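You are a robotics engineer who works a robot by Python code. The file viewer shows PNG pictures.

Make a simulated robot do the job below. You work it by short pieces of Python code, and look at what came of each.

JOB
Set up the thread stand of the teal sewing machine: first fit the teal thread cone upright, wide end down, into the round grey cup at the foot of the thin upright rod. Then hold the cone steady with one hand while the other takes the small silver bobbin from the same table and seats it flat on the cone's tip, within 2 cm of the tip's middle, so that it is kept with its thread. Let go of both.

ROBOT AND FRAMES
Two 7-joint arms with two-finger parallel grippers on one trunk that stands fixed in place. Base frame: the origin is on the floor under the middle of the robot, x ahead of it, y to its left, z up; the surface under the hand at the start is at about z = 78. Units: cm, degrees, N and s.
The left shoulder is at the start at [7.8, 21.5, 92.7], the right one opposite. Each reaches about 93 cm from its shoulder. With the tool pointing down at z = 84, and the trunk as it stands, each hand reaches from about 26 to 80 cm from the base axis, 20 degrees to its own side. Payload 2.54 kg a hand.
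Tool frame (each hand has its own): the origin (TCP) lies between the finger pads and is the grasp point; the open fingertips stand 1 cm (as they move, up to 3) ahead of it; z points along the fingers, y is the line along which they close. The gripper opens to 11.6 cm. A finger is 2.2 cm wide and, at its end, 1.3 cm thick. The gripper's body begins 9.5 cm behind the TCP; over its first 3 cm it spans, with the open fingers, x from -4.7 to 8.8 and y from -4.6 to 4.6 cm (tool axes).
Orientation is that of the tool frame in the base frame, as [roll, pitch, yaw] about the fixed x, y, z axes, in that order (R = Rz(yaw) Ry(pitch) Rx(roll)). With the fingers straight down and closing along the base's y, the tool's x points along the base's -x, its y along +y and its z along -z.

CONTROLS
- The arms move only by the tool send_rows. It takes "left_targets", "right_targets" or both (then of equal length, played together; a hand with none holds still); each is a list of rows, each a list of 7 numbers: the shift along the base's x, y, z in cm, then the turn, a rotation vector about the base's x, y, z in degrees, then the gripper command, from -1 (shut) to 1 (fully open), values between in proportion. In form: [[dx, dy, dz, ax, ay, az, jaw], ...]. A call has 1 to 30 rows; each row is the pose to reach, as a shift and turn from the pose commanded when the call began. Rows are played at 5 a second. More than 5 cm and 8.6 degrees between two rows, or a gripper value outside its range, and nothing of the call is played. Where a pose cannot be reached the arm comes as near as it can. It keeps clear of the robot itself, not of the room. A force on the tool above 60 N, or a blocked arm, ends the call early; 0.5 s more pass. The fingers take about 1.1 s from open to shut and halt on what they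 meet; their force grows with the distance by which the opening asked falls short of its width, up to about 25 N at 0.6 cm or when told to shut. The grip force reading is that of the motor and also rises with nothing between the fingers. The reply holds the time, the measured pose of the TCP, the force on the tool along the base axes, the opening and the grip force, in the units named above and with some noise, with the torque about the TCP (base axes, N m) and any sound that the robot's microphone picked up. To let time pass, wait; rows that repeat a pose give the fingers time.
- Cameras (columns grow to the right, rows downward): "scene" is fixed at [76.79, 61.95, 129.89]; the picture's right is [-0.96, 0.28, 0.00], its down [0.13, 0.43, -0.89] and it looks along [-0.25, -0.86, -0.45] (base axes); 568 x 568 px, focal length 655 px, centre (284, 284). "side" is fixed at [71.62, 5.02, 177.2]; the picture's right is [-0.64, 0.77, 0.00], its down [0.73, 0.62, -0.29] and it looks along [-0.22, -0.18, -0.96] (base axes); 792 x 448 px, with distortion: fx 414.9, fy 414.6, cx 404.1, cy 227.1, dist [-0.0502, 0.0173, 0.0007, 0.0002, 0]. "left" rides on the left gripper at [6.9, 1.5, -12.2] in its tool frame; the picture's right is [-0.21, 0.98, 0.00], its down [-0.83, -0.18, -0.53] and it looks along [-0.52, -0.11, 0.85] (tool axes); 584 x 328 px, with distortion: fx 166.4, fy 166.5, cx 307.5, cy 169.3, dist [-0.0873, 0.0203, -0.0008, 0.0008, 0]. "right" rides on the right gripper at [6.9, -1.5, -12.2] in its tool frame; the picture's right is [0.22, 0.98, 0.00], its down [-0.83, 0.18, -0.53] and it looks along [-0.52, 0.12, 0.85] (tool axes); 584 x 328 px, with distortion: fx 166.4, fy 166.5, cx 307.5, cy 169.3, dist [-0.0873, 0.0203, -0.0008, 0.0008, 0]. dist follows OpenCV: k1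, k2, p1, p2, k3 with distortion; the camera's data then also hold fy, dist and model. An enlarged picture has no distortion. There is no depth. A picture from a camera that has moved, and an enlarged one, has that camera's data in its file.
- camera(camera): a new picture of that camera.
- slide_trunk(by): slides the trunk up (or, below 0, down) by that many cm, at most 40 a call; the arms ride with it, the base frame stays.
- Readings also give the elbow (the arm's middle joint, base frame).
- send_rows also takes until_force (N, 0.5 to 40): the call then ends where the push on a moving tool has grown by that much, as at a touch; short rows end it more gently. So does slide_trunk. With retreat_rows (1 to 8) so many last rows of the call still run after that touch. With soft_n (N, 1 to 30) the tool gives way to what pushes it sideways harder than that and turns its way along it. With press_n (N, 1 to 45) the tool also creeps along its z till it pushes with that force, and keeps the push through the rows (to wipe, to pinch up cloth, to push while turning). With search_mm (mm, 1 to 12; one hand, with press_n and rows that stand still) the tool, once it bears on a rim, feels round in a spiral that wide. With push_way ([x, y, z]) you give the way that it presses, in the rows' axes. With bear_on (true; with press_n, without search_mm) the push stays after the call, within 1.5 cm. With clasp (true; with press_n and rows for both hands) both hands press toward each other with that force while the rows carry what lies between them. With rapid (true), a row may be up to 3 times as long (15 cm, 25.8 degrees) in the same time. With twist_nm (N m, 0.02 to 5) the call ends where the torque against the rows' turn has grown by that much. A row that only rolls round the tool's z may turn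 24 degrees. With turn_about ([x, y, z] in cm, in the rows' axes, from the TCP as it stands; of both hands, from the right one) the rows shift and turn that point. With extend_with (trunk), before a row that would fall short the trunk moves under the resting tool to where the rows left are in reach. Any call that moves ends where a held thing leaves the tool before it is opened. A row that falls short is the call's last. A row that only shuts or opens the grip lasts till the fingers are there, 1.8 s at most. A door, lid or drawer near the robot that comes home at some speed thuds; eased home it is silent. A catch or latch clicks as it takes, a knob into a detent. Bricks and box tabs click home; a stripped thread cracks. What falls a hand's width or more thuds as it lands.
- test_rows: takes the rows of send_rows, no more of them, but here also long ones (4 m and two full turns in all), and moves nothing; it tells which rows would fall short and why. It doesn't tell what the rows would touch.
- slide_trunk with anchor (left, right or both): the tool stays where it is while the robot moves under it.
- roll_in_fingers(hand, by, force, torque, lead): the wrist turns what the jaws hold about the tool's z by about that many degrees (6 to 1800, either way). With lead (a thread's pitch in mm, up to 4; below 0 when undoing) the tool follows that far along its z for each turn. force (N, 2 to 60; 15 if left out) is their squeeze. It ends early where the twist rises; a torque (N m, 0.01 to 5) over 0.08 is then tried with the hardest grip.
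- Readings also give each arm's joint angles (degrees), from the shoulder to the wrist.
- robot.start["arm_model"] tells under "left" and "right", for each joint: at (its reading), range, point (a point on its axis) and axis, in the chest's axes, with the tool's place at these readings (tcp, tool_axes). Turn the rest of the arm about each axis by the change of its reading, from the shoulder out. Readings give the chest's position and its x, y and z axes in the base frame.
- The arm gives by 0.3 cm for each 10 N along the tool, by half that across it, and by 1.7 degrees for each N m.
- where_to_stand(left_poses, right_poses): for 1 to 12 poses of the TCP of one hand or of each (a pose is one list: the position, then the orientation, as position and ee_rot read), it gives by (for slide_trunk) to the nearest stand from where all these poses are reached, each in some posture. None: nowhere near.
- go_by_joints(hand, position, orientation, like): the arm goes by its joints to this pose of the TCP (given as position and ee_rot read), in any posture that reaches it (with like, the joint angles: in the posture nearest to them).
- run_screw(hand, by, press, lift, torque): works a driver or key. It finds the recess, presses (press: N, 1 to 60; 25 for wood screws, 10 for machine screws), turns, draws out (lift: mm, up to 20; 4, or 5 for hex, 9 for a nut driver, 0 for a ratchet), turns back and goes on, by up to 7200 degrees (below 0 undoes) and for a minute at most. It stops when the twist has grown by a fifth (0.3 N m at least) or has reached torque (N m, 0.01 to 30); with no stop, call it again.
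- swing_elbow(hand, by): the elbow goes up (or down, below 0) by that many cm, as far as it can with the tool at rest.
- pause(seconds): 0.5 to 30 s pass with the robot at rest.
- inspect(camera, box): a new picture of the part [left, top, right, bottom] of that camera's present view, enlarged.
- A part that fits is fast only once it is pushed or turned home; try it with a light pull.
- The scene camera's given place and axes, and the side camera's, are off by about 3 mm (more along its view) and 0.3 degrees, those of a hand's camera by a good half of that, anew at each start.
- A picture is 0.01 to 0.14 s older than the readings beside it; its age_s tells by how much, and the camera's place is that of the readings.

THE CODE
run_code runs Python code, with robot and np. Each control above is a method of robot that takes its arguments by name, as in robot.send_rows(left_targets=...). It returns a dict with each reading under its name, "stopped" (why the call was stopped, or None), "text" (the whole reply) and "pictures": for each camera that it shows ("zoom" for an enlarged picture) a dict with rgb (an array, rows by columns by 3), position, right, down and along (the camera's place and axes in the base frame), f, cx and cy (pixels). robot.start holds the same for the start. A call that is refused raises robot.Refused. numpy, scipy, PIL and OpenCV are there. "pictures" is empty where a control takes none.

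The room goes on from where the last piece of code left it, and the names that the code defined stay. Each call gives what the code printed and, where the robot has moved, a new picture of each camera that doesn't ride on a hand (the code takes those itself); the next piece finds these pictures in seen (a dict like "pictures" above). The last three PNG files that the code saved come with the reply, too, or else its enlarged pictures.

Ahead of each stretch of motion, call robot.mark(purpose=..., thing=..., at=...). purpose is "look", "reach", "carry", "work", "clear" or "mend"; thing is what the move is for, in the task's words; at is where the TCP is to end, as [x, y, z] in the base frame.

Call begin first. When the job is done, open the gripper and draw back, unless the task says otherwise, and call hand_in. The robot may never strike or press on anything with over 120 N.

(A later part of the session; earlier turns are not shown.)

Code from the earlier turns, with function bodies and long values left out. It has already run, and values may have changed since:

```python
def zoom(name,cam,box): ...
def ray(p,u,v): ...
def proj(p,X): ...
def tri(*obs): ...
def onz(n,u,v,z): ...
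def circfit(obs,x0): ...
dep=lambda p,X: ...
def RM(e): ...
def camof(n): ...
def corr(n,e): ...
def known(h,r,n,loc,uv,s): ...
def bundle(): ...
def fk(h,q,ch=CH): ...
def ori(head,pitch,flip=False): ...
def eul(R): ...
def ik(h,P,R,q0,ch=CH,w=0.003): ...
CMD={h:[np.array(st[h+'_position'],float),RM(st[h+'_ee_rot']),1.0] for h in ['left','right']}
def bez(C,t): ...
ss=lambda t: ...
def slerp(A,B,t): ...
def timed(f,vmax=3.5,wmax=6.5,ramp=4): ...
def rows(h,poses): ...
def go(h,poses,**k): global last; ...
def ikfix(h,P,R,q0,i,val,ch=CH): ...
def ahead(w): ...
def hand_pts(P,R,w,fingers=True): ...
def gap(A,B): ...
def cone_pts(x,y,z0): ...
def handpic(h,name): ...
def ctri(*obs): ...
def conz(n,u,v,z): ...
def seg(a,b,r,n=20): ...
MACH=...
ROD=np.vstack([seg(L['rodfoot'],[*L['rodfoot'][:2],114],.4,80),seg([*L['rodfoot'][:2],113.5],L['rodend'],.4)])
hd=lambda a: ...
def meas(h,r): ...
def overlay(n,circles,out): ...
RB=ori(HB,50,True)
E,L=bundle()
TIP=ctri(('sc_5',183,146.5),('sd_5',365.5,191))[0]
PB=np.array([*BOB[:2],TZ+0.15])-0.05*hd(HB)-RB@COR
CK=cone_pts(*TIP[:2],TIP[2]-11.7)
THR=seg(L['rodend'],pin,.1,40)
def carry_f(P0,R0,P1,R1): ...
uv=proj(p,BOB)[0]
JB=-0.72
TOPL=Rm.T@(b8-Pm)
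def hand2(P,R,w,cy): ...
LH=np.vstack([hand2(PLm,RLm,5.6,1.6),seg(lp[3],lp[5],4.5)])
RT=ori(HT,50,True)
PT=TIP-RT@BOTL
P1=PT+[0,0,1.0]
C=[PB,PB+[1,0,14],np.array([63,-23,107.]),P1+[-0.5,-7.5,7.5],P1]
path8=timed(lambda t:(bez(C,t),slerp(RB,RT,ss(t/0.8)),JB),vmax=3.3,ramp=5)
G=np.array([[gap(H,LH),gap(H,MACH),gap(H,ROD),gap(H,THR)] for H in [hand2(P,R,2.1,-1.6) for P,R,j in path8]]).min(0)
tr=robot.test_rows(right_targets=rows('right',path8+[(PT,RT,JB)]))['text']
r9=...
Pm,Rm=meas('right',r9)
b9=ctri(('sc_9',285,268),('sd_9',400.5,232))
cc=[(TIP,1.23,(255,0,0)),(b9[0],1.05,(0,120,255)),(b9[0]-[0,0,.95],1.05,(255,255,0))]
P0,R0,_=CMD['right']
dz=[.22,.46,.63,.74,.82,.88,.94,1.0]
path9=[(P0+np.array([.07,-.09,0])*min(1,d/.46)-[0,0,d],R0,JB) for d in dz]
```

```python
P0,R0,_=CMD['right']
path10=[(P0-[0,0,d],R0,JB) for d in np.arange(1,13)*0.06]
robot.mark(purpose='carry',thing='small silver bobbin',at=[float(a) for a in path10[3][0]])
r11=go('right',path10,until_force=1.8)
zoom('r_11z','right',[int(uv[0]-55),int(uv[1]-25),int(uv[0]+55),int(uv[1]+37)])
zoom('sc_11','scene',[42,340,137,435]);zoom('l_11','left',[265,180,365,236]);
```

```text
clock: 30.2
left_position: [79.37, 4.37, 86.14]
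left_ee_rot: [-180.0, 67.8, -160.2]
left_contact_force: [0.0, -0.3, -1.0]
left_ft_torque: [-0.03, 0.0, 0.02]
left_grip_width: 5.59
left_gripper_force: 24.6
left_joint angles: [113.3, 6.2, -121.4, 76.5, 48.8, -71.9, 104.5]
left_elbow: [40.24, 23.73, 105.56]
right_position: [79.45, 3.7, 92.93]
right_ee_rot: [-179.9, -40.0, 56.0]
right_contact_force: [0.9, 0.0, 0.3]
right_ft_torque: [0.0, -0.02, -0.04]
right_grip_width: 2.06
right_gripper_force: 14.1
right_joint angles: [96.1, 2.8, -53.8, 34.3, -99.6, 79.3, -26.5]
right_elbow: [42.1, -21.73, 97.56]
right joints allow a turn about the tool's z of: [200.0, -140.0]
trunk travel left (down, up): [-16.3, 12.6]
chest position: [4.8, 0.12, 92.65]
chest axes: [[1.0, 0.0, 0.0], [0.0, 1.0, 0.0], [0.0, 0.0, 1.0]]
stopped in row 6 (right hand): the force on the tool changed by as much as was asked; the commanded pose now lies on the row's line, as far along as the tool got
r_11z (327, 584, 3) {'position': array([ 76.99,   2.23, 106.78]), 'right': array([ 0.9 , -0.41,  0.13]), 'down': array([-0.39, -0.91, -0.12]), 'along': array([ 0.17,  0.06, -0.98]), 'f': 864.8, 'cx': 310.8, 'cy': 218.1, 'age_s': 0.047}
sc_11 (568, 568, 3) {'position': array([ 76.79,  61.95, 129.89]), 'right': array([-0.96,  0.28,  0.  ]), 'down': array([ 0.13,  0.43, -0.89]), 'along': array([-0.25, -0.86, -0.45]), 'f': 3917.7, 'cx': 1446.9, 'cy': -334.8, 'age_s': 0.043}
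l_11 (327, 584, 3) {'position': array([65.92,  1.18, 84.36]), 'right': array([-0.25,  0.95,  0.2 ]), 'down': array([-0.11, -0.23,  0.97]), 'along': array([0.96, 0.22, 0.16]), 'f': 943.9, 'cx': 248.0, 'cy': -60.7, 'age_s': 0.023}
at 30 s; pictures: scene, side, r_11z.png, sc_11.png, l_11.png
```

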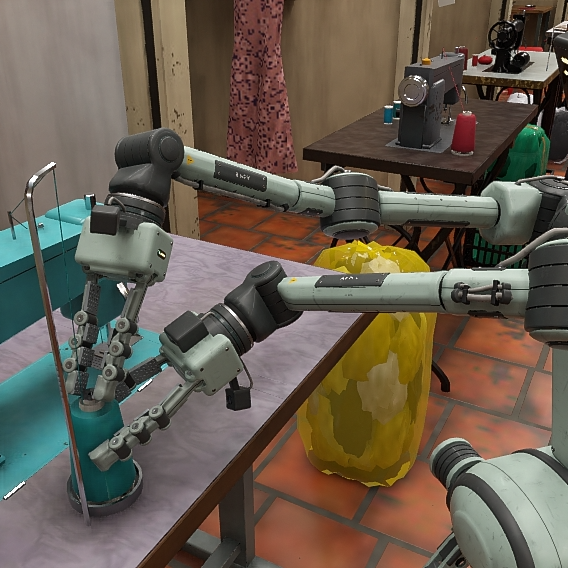

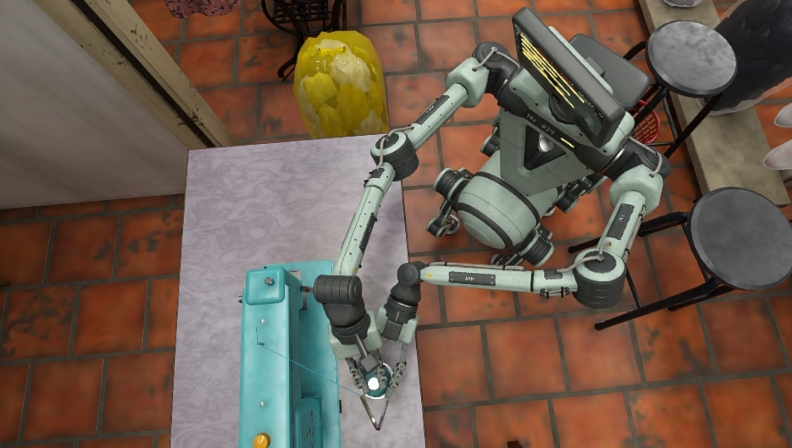

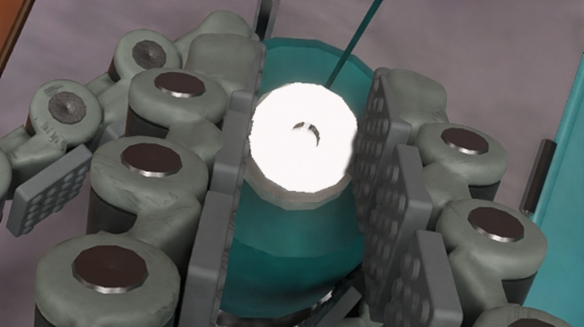

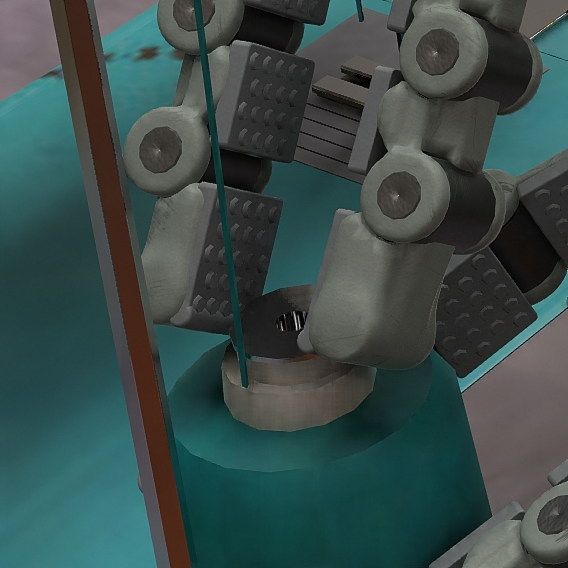

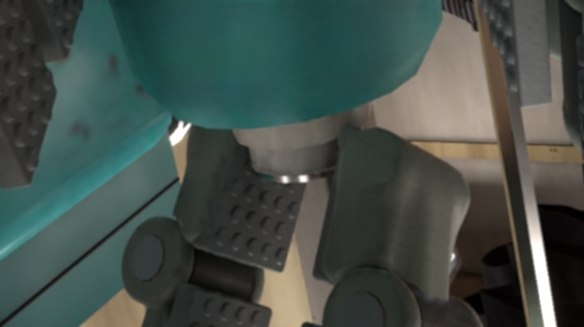

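```python
P0,R0,_=CMD['right']
H=hand2(P0,R0,4.3,-1.6);print(np.round([gap(H,LH),gap(H,ROD),gap(H,CK)],1))
robot.mark(purpose='clear',thing='small silver bobbin',at=[float(a) for a in P0])
r12=go('right',[(P0,R0,-0.27)])
zoom('r_12z','right',[int(uv[0]-55),int(uv[1]-25),int(uv[0]+55),int(uv[1]+37)])
zoom('sc_12','scene',[42,340,137,435]);
PRE=np.array([63,-18,104.])
C=[P0,P0+[-2.5,-4.5,5],np.array([72,-9,103.]),PRE]
path12=timed(lambda t:(bez(C,t),R0,-0.27),vmax=3.2,ramp=4)
for P,R,j in path12:
    H=hand2(P,R,4.3,-1.6);print(P,np.round([gap(H,LH),gap(H,MACH),gap(H,ROD),gap(H,THR),gap(H,CK)],1))
print(robot.test_rows(right_targets=rows('right',path12))['text'])
```

```text
[2.3 3.8 1. ]
clock: 31.0
left_position: [79.37, 4.37, 86.14]
left_ee_rot: [179.9, 67.8, -160.3]
left_contact_force: [-0.1, -0.8, -1.1]
left_mean force: [-0.3, 0.06, -0.31]
left_ft_torque: [-0.01, 0.0, -0.01]
left_grip_width: 5.59
left_gripper_force: 25.1
left_joint angles: [113.3, 6.2, -121.4, 76.5, 48.9, -71.9, 104.5]
left_elbow: [40.24, 23.73, 105.56]
right_position: [79.43, 3.65, 92.87]
right_ee_rot: [-179.9, -40.0, 56.0]
right_contact_force: [0.2, 0.9, 0.2]
right_mean force: [-0.46, 0.34, 0.16]
right_ft_torque: [-0.02, -0.03, -0.01]
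right_grip_width: 4.19
right_gripper_force: 0.1
right_joint angles: [96.2, 2.6, -53.8, 34.0, -99.6, 79.2, -26.6]
right_elbow: [42.64, -21.41, 97.67]
right joints allow a turn about the tool's z of: [200.0, -140.0]
trunk travel left (down, up): [-16.3, 12.6]
chest position: [4.8, 0.12, 92.65]
chest axes: [[1.0, 0.0, 0.0], [0.0, 1.0, 0.0], [0.0, 0.0, 1.0]]
r_12z (327, 584, 3) {'position': array([ 77.07,   2.24, 106.66]), 'right': array([ 0.9 , -0.41,  0.13]), 'down': array([-0.39, -0.91, -0.12]), 'along': array([ 0.17,  0.06, -0.98]), 'f': 864.8, 'cx': 310.8, 'cy': 218.1, 'age_s': 0.017}
sc_12 (568, 568, 3) {'position': array([ 76.79,  61.95, 129.89]), 'right': array([-0.96,  0.28,  0.  ]), 'down': array([ 0.13,  0.43, -0.89]), 'along': array([-0.25, -0.86, -0.45]), 'f': 3917.7, 'cx': 1446.9, 'cy': -334.8, 'age_s': 0.046}
[79.29  3.42 93.24] [2.3 7.6 4.1 4.1 1.3]
[78.85  2.64 94.04] [2.2 7.3 4.8 4.  2.2]
[78.09  1.32 95.27] [1.9 7.1 5.2 4.3 3.7]
[76.94 -0.57 96.82] [1.7 6.9 6.7 5.6 5.9]
[75.54 -2.74 98.35] [1.4 6.9 9.  7.6 8.5]
[74.02 -4.96 99.69] [ 2.2  7.1 11.7  9.1 11.3]
[ 72.39  -7.2  100.85] [ 3.9  7.1 14.5 10.2 14. ]
[ 70.65  -9.44 101.82] [ 4.6  6.9 17.4 11.5 16.7]
[ 68.82 -11.68 102.63] [ 4.5  6.8 20.4 13.4 19.4]
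[ 66.89 -13.89 103.26] [ 5.   6.7 23.4 15.4 22.1]
[ 65.18 -15.75 103.66] [ 5.8  6.8 25.3 17.3 24.4]
[ 63.95 -17.04 103.88] [ 6.5  7.3 26.8 18.8 26. ]
[ 63.21 -17.79 103.98] [ 7.   7.7 27.7 19.7 26.9]
[ 63. -18. 104.] [ 7.2  7.8 27.9 19.9 27.2]
every row is in reach
at 31 s; pictures: scene, side, r_12z.png, sc_12.png
```

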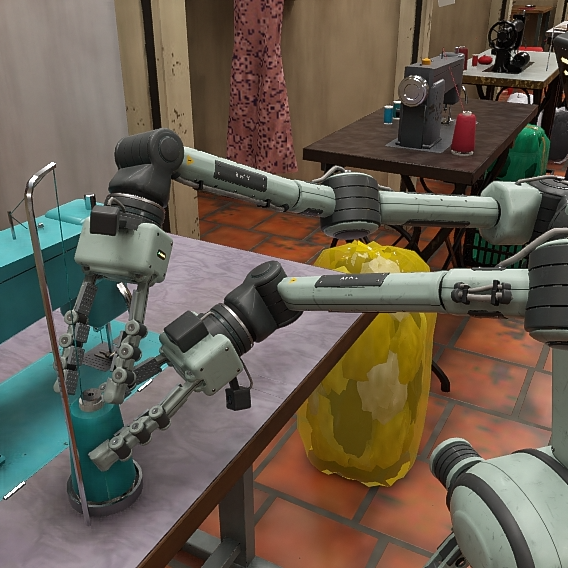

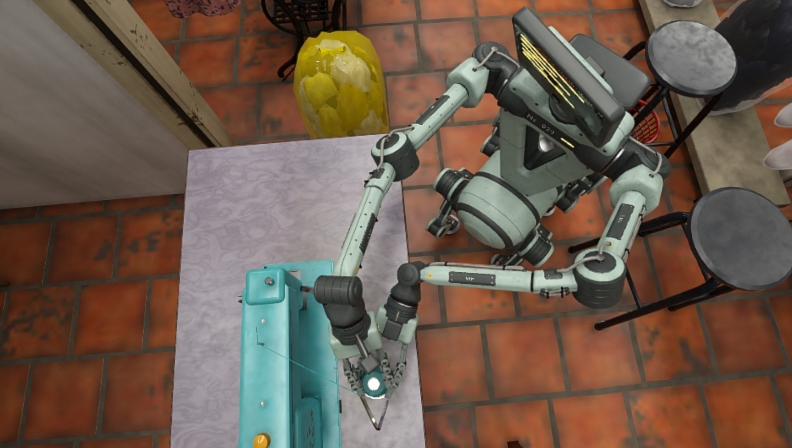

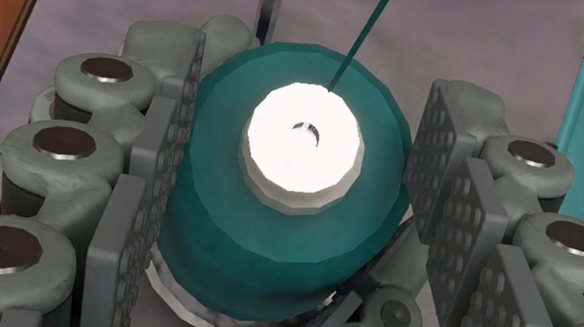

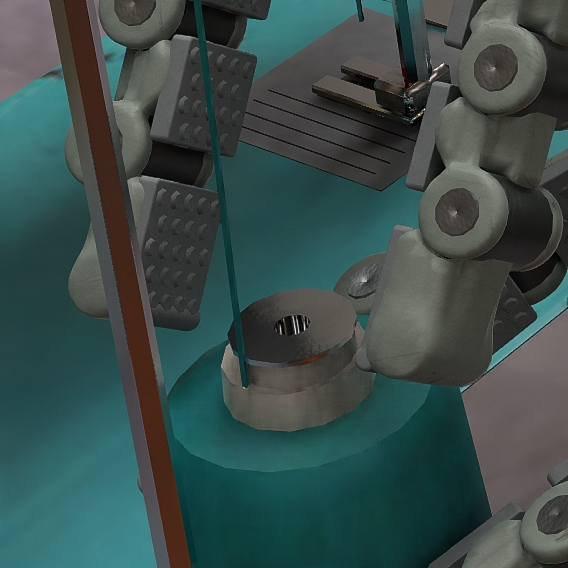

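```python
PRE=np.array([62,-20,104.])
C=[P0,P0+[-1.3,-4.2,5.8],np.array([73.5,-9.5,104.]),PRE]
path12=timed(lambda t:(bez(C,t),R0,-0.27),vmax=3.2,ramp=4)
n=len(path12);path12=[(P,R,float(np.interp(i,[n-6,n-1],[-.27,1]))) for i,(P,R,j) in enumerate(path12)]
G=np.array([[gap(H,LH),gap(H,MACH),gap(H,ROD),gap(H,THR)] for H in [hand2(P,R,5.8*(j+1),-1.6) for P,R,j in path12]]).min(0);print(G)
tr=robot.test_rows(right_targets=rows('right',path12))['text'];print(tr)
PL,RL=meas('left',r12)
GL=[gap(hand2(PL,RL,w,1.6),ROD) for w in [5.6,6.5,7.5,8.5]];print(np.round(GL,2))
if G.min()>2 and tr.startswith('every'):
    robot.mark(purpose='clear',thing='small silver bobbin',at=[float(a) for a in PRE])
    r13=go('right',path12)
    if not r13['stopped'] and min(GL)>0.7:
        P0,R0,_=CMD['left']
        robot.mark(purpose='clear',thing='teal thread cone',at=[float(a) for a in P0])
        r14=go('left',[(P0,R0,0.45)])
    zoom('sc_14','scene',[30,350,220,540]);zoom('sd_14','side',[335,345,425,435]);
```

```text
[2.24 5.38 4.01 3.68]
every row is in reach
[1.22 1.31 1.56 1.91]
clock: 34.5
left_position: [79.37, 4.37, 86.14]
left_ee_rot: [-179.9, 68.0, -160.3]
left_contact_force: [-0.2, 0.5, 0.3]
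left_ft_torque: [-0.04, -0.07, 0.01]
left_grip_width: 5.59
left_gripper_force: 25.2
left_joint angles: [113.3, 6.2, -121.4, 76.4, 48.8, -72.0, 104.5]
left_elbow: [40.24, 23.73, 105.56]
right_position: [62.01, -20.14, 103.96]
right_ee_rot: [179.8, -39.9, 56.2]
right_contact_force: [-0.5, -0.2, 0.0]
right_ft_torque: [0.05, 0.01, -0.02]
right_grip_width: 11.55
right_gripper_force: 0.1
right_joint angles: [93.8, 41.5, -41.5, 79.9, -85.1, 102.0, -13.0]
right_elbow: [34.72, -43.56, 95.92]
right joints allow a turn about the tool's z of: [180.0, -150.0]
trunk travel left (down, up): [-16.3, 12.6]
chest position: [4.86, 0.04, 92.51]
chest axes: [[1.0, 0.0, 0.0002], [0.0, 1.0, 0.0], [-0.0002, 0.0, 1.0]]
clock: 35.4
left_position: [79.37, 4.38, 86.14]
left_ee_rot: [-179.9, 68.0, -160.4]
left_contact_force: [0.0, -0.3, -0.5]
left_mean force: [-0.18, 0.38, -0.03]
left_ft_torque: [-0.01, 0.02, 0.01]
left_grip_width: 8.41
left_gripper_force: 0.0
left_joint angles: [113.3, 6.2, -121.4, 76.5, 48.8, -72.0, 104.5]
left_elbow: [40.24, 23.73, 105.56]
right_position: [62.02, -20.14, 103.99]
right_ee_rot: [179.8, -39.9, 56.2]
right_contact_force: [0.0, -0.2, 0.5]
right_mean force: [0.06, -0.01, 0.13]
right_ft_torque: [0.02, -0.03, -0.03]
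right_grip_width: 11.55
right_gripper_force: 0.0
right_joint angles: [93.8, 41.5, -41.5, 79.8, -85.1, 102.1, -13.0]
right_elbow: [34.72, -43.56, 95.92]
left joints allow a turn about the tool's z of: [280.0, -140.0]
trunk travel left (down, up): [-16.3, 12.6]
chest position: [4.87, 0.04, 92.51]
chest axes: [[1.0, 0.0, 0.0], [0.0, 1.0, 0.0], [0.0, 0.0, 1.0]]
sc_14 (568, 568, 3) {'position': array([ 76.79,  61.95, 129.89]), 'right': array([-0.96,  0.28,  0.  ]), 'down': array([ 0.13,  0.43, -0.89]), 'along': array([-0.25, -0.86, -0.45]), 'f': 1958.8, 'cx': 759.3, 'cy': -197.3, 'age_s': 0.033}
sd_14 (447, 792, 3) {'position': array([ 71.62,   5.02, 177.2 ]), 'right': array([-0.64,  0.77,  0.  ]), 'down': array([ 0.73,  0.62, -0.29]), 'along': array([-0.22, -0.18, -0.96]), 'f': 2012.2, 'cx': 514.3, 'cy': -574.4, 'age_s': 0.02}
at 35 s; pictures: scene, side, sc_14.png, sd_14.png
```

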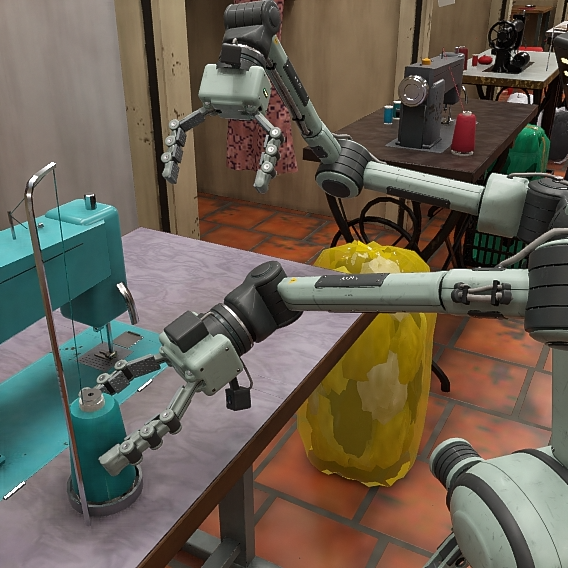

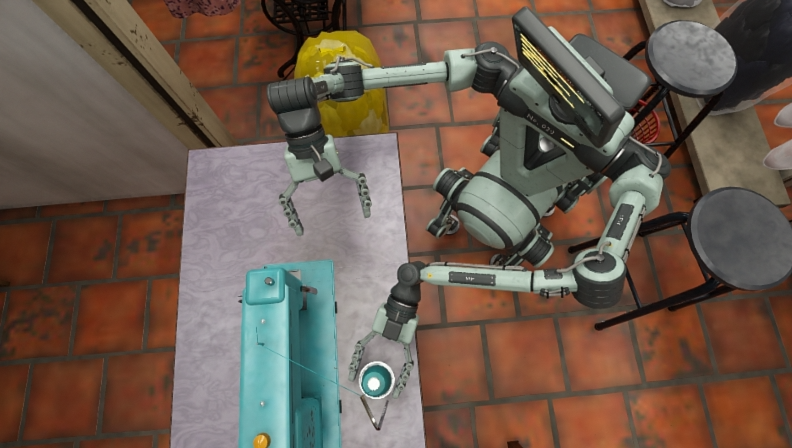

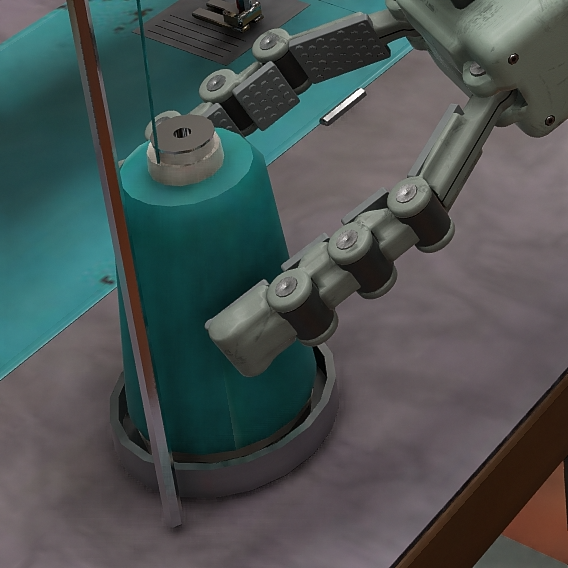

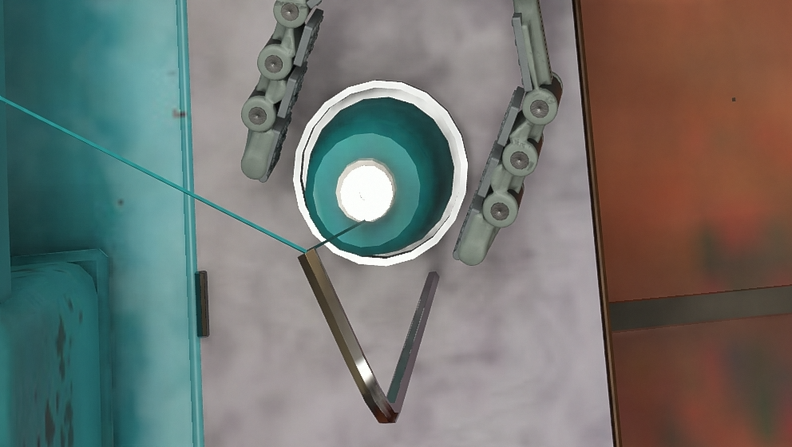

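```python
P0,R0,_=CMD['left'];RH=hand2(*meas('right',r14),11.6,-1.6)
PE=np.array([63,3,92.])
C=[P0,P0-9*R0[:,2],PE]
path15=timed(lambda t:(bez(C,t),R0,float(.45+.55*min(1,t/.5))),vmax=3.0,ramp=4)
G=np.array([[gap(H,RH),gap(H,ROD),gap(H,CK)] for H in [hand2(P,R,5.8*(j+1),1.6) for P,R,j in path15]]).min(0);print(G)
tr=robot.test_rows(left_targets=rows('left',path15))['text'];print(tr)
if G.min()>1 and tr.startswith('every'):
    robot.mark(purpose='clear',thing='teal thread cone',at=[float(a) for a in PE])
    r15=go('left',path15)
zoom('sc_15','scene',[30,350,220,540]);zoom('sd_15','side',[335,345,425,435]);zoom('l_15','left',[215,80,375,190]);
print(ctri(('sc_15',182,133),('sd_15',365.5,192)),TIP,L['cup'])
```

```text
[6.65 2.33 1.38]
every row is in reach
clock: 37.7
left_position: [62.93, 3.02, 91.97]
left_ee_rot: [-179.8, 67.9, -160.4]
left_contact_force: [0.9, -0.1, -0.4]
left_ft_torque: [0.0, -0.02, 0.0]
left_grip_width: 11.59
left_gripper_force: 0.1
left_joint angles: [126.9, 12.0, -114.0, 107.7, 56.7, -91.0, 114.8]
left_elbow: [36.13, 27.12, 112.69]
right_position: [62.02, -20.14, 103.99]
right_ee_rot: [179.8, -39.9, 56.2]
right_contact_force: [-0.6, -0.3, 0.0]
right_ft_torque: [0.02, -0.01, -0.01]
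right_grip_width: 11.55
right_gripper_force: 0.1
right_joint angles: [93.9, 41.5, -41.5, 79.7, -85.1, 102.1, -13.0]
right_elbow: [34.72, -43.56, 95.92]
left joints allow a turn about the tool's z of: [300.0, -80.0]
trunk travel left (down, up): [-16.3, 12.6]
chest position: [4.87, 0.04, 92.49]
chest axes: [[1.0, 0.0, 0.0], [0.0, 1.0, 0.0], [0.0, 0.0, 1.0]]
sc_15 (568, 568, 3) {'position': array([ 76.79,  61.95, 129.89]), 'right': array([-0.96,  0.28,  0.  ]), 'down': array([ 0.13,  0.43, -0.89]), 'along': array([-0.25, -0.86, -0.45]), 'f': 1958.8, 'cx': 759.3, 'cy': -197.3, 'age_s': 0.042}
sd_15 (447, 792, 3) {'position': array([ 71.62,   5.02, 177.2 ]), 'right': array([-0.64,  0.77,  0.  ]), 'down': array([ 0.73,  0.62, -0.29]), 'along': array([-0.22, -0.18, -0.96]), 'f': 2012.2, 'cx': 514.3, 'cy': -574.4, 'age_s': 0.028}
l_15 (327, 584, 3) {'position': array([49.41, -0.2 , 90.06]), 'right': array([-0.25,  0.95,  0.2 ]), 'down': array([-0.11, -0.23,  0.97]), 'along': array([0.96, 0.22, 0.17]), 'f': 473.5, 'cx': 330.8, 'cy': 266.5, 'age_s': 0.022}
(array([80.26,  4.74, 90.51]), [0.01, 0.01]) [80.29  4.71 89.94] [80.27  4.65 79.15]
at 38 s; pictures: scene, side, sc_15.png, sd_15.png, l_15.png
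```

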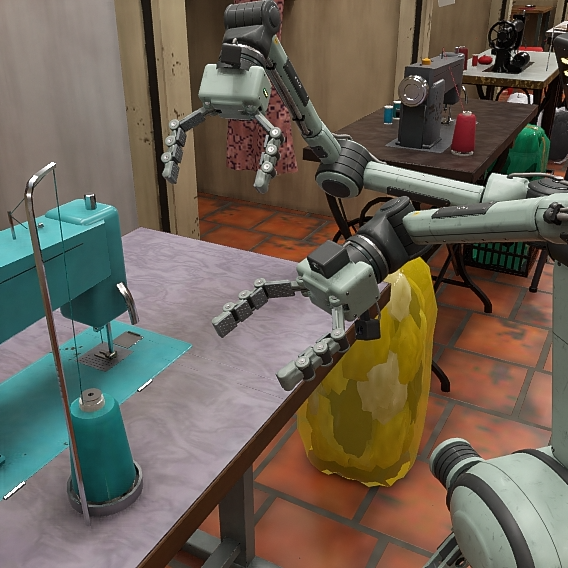

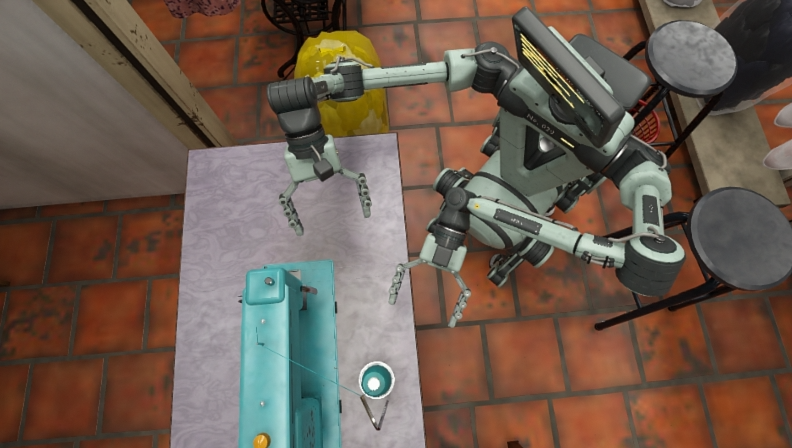

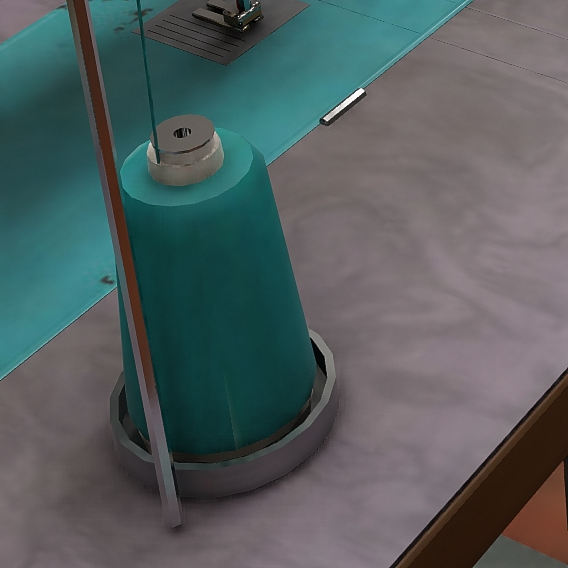

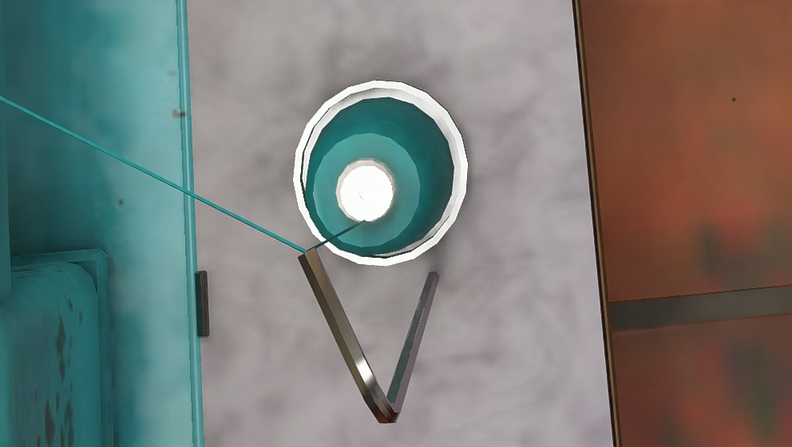

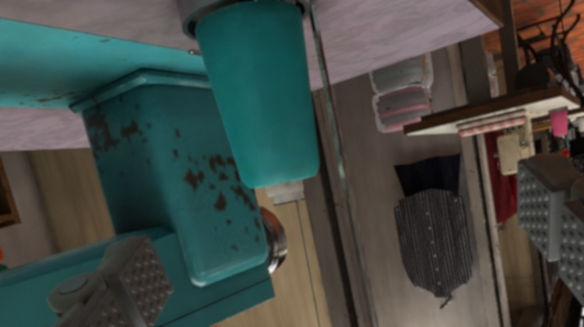

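Request:
hand_in()

```text
Handed in.
```

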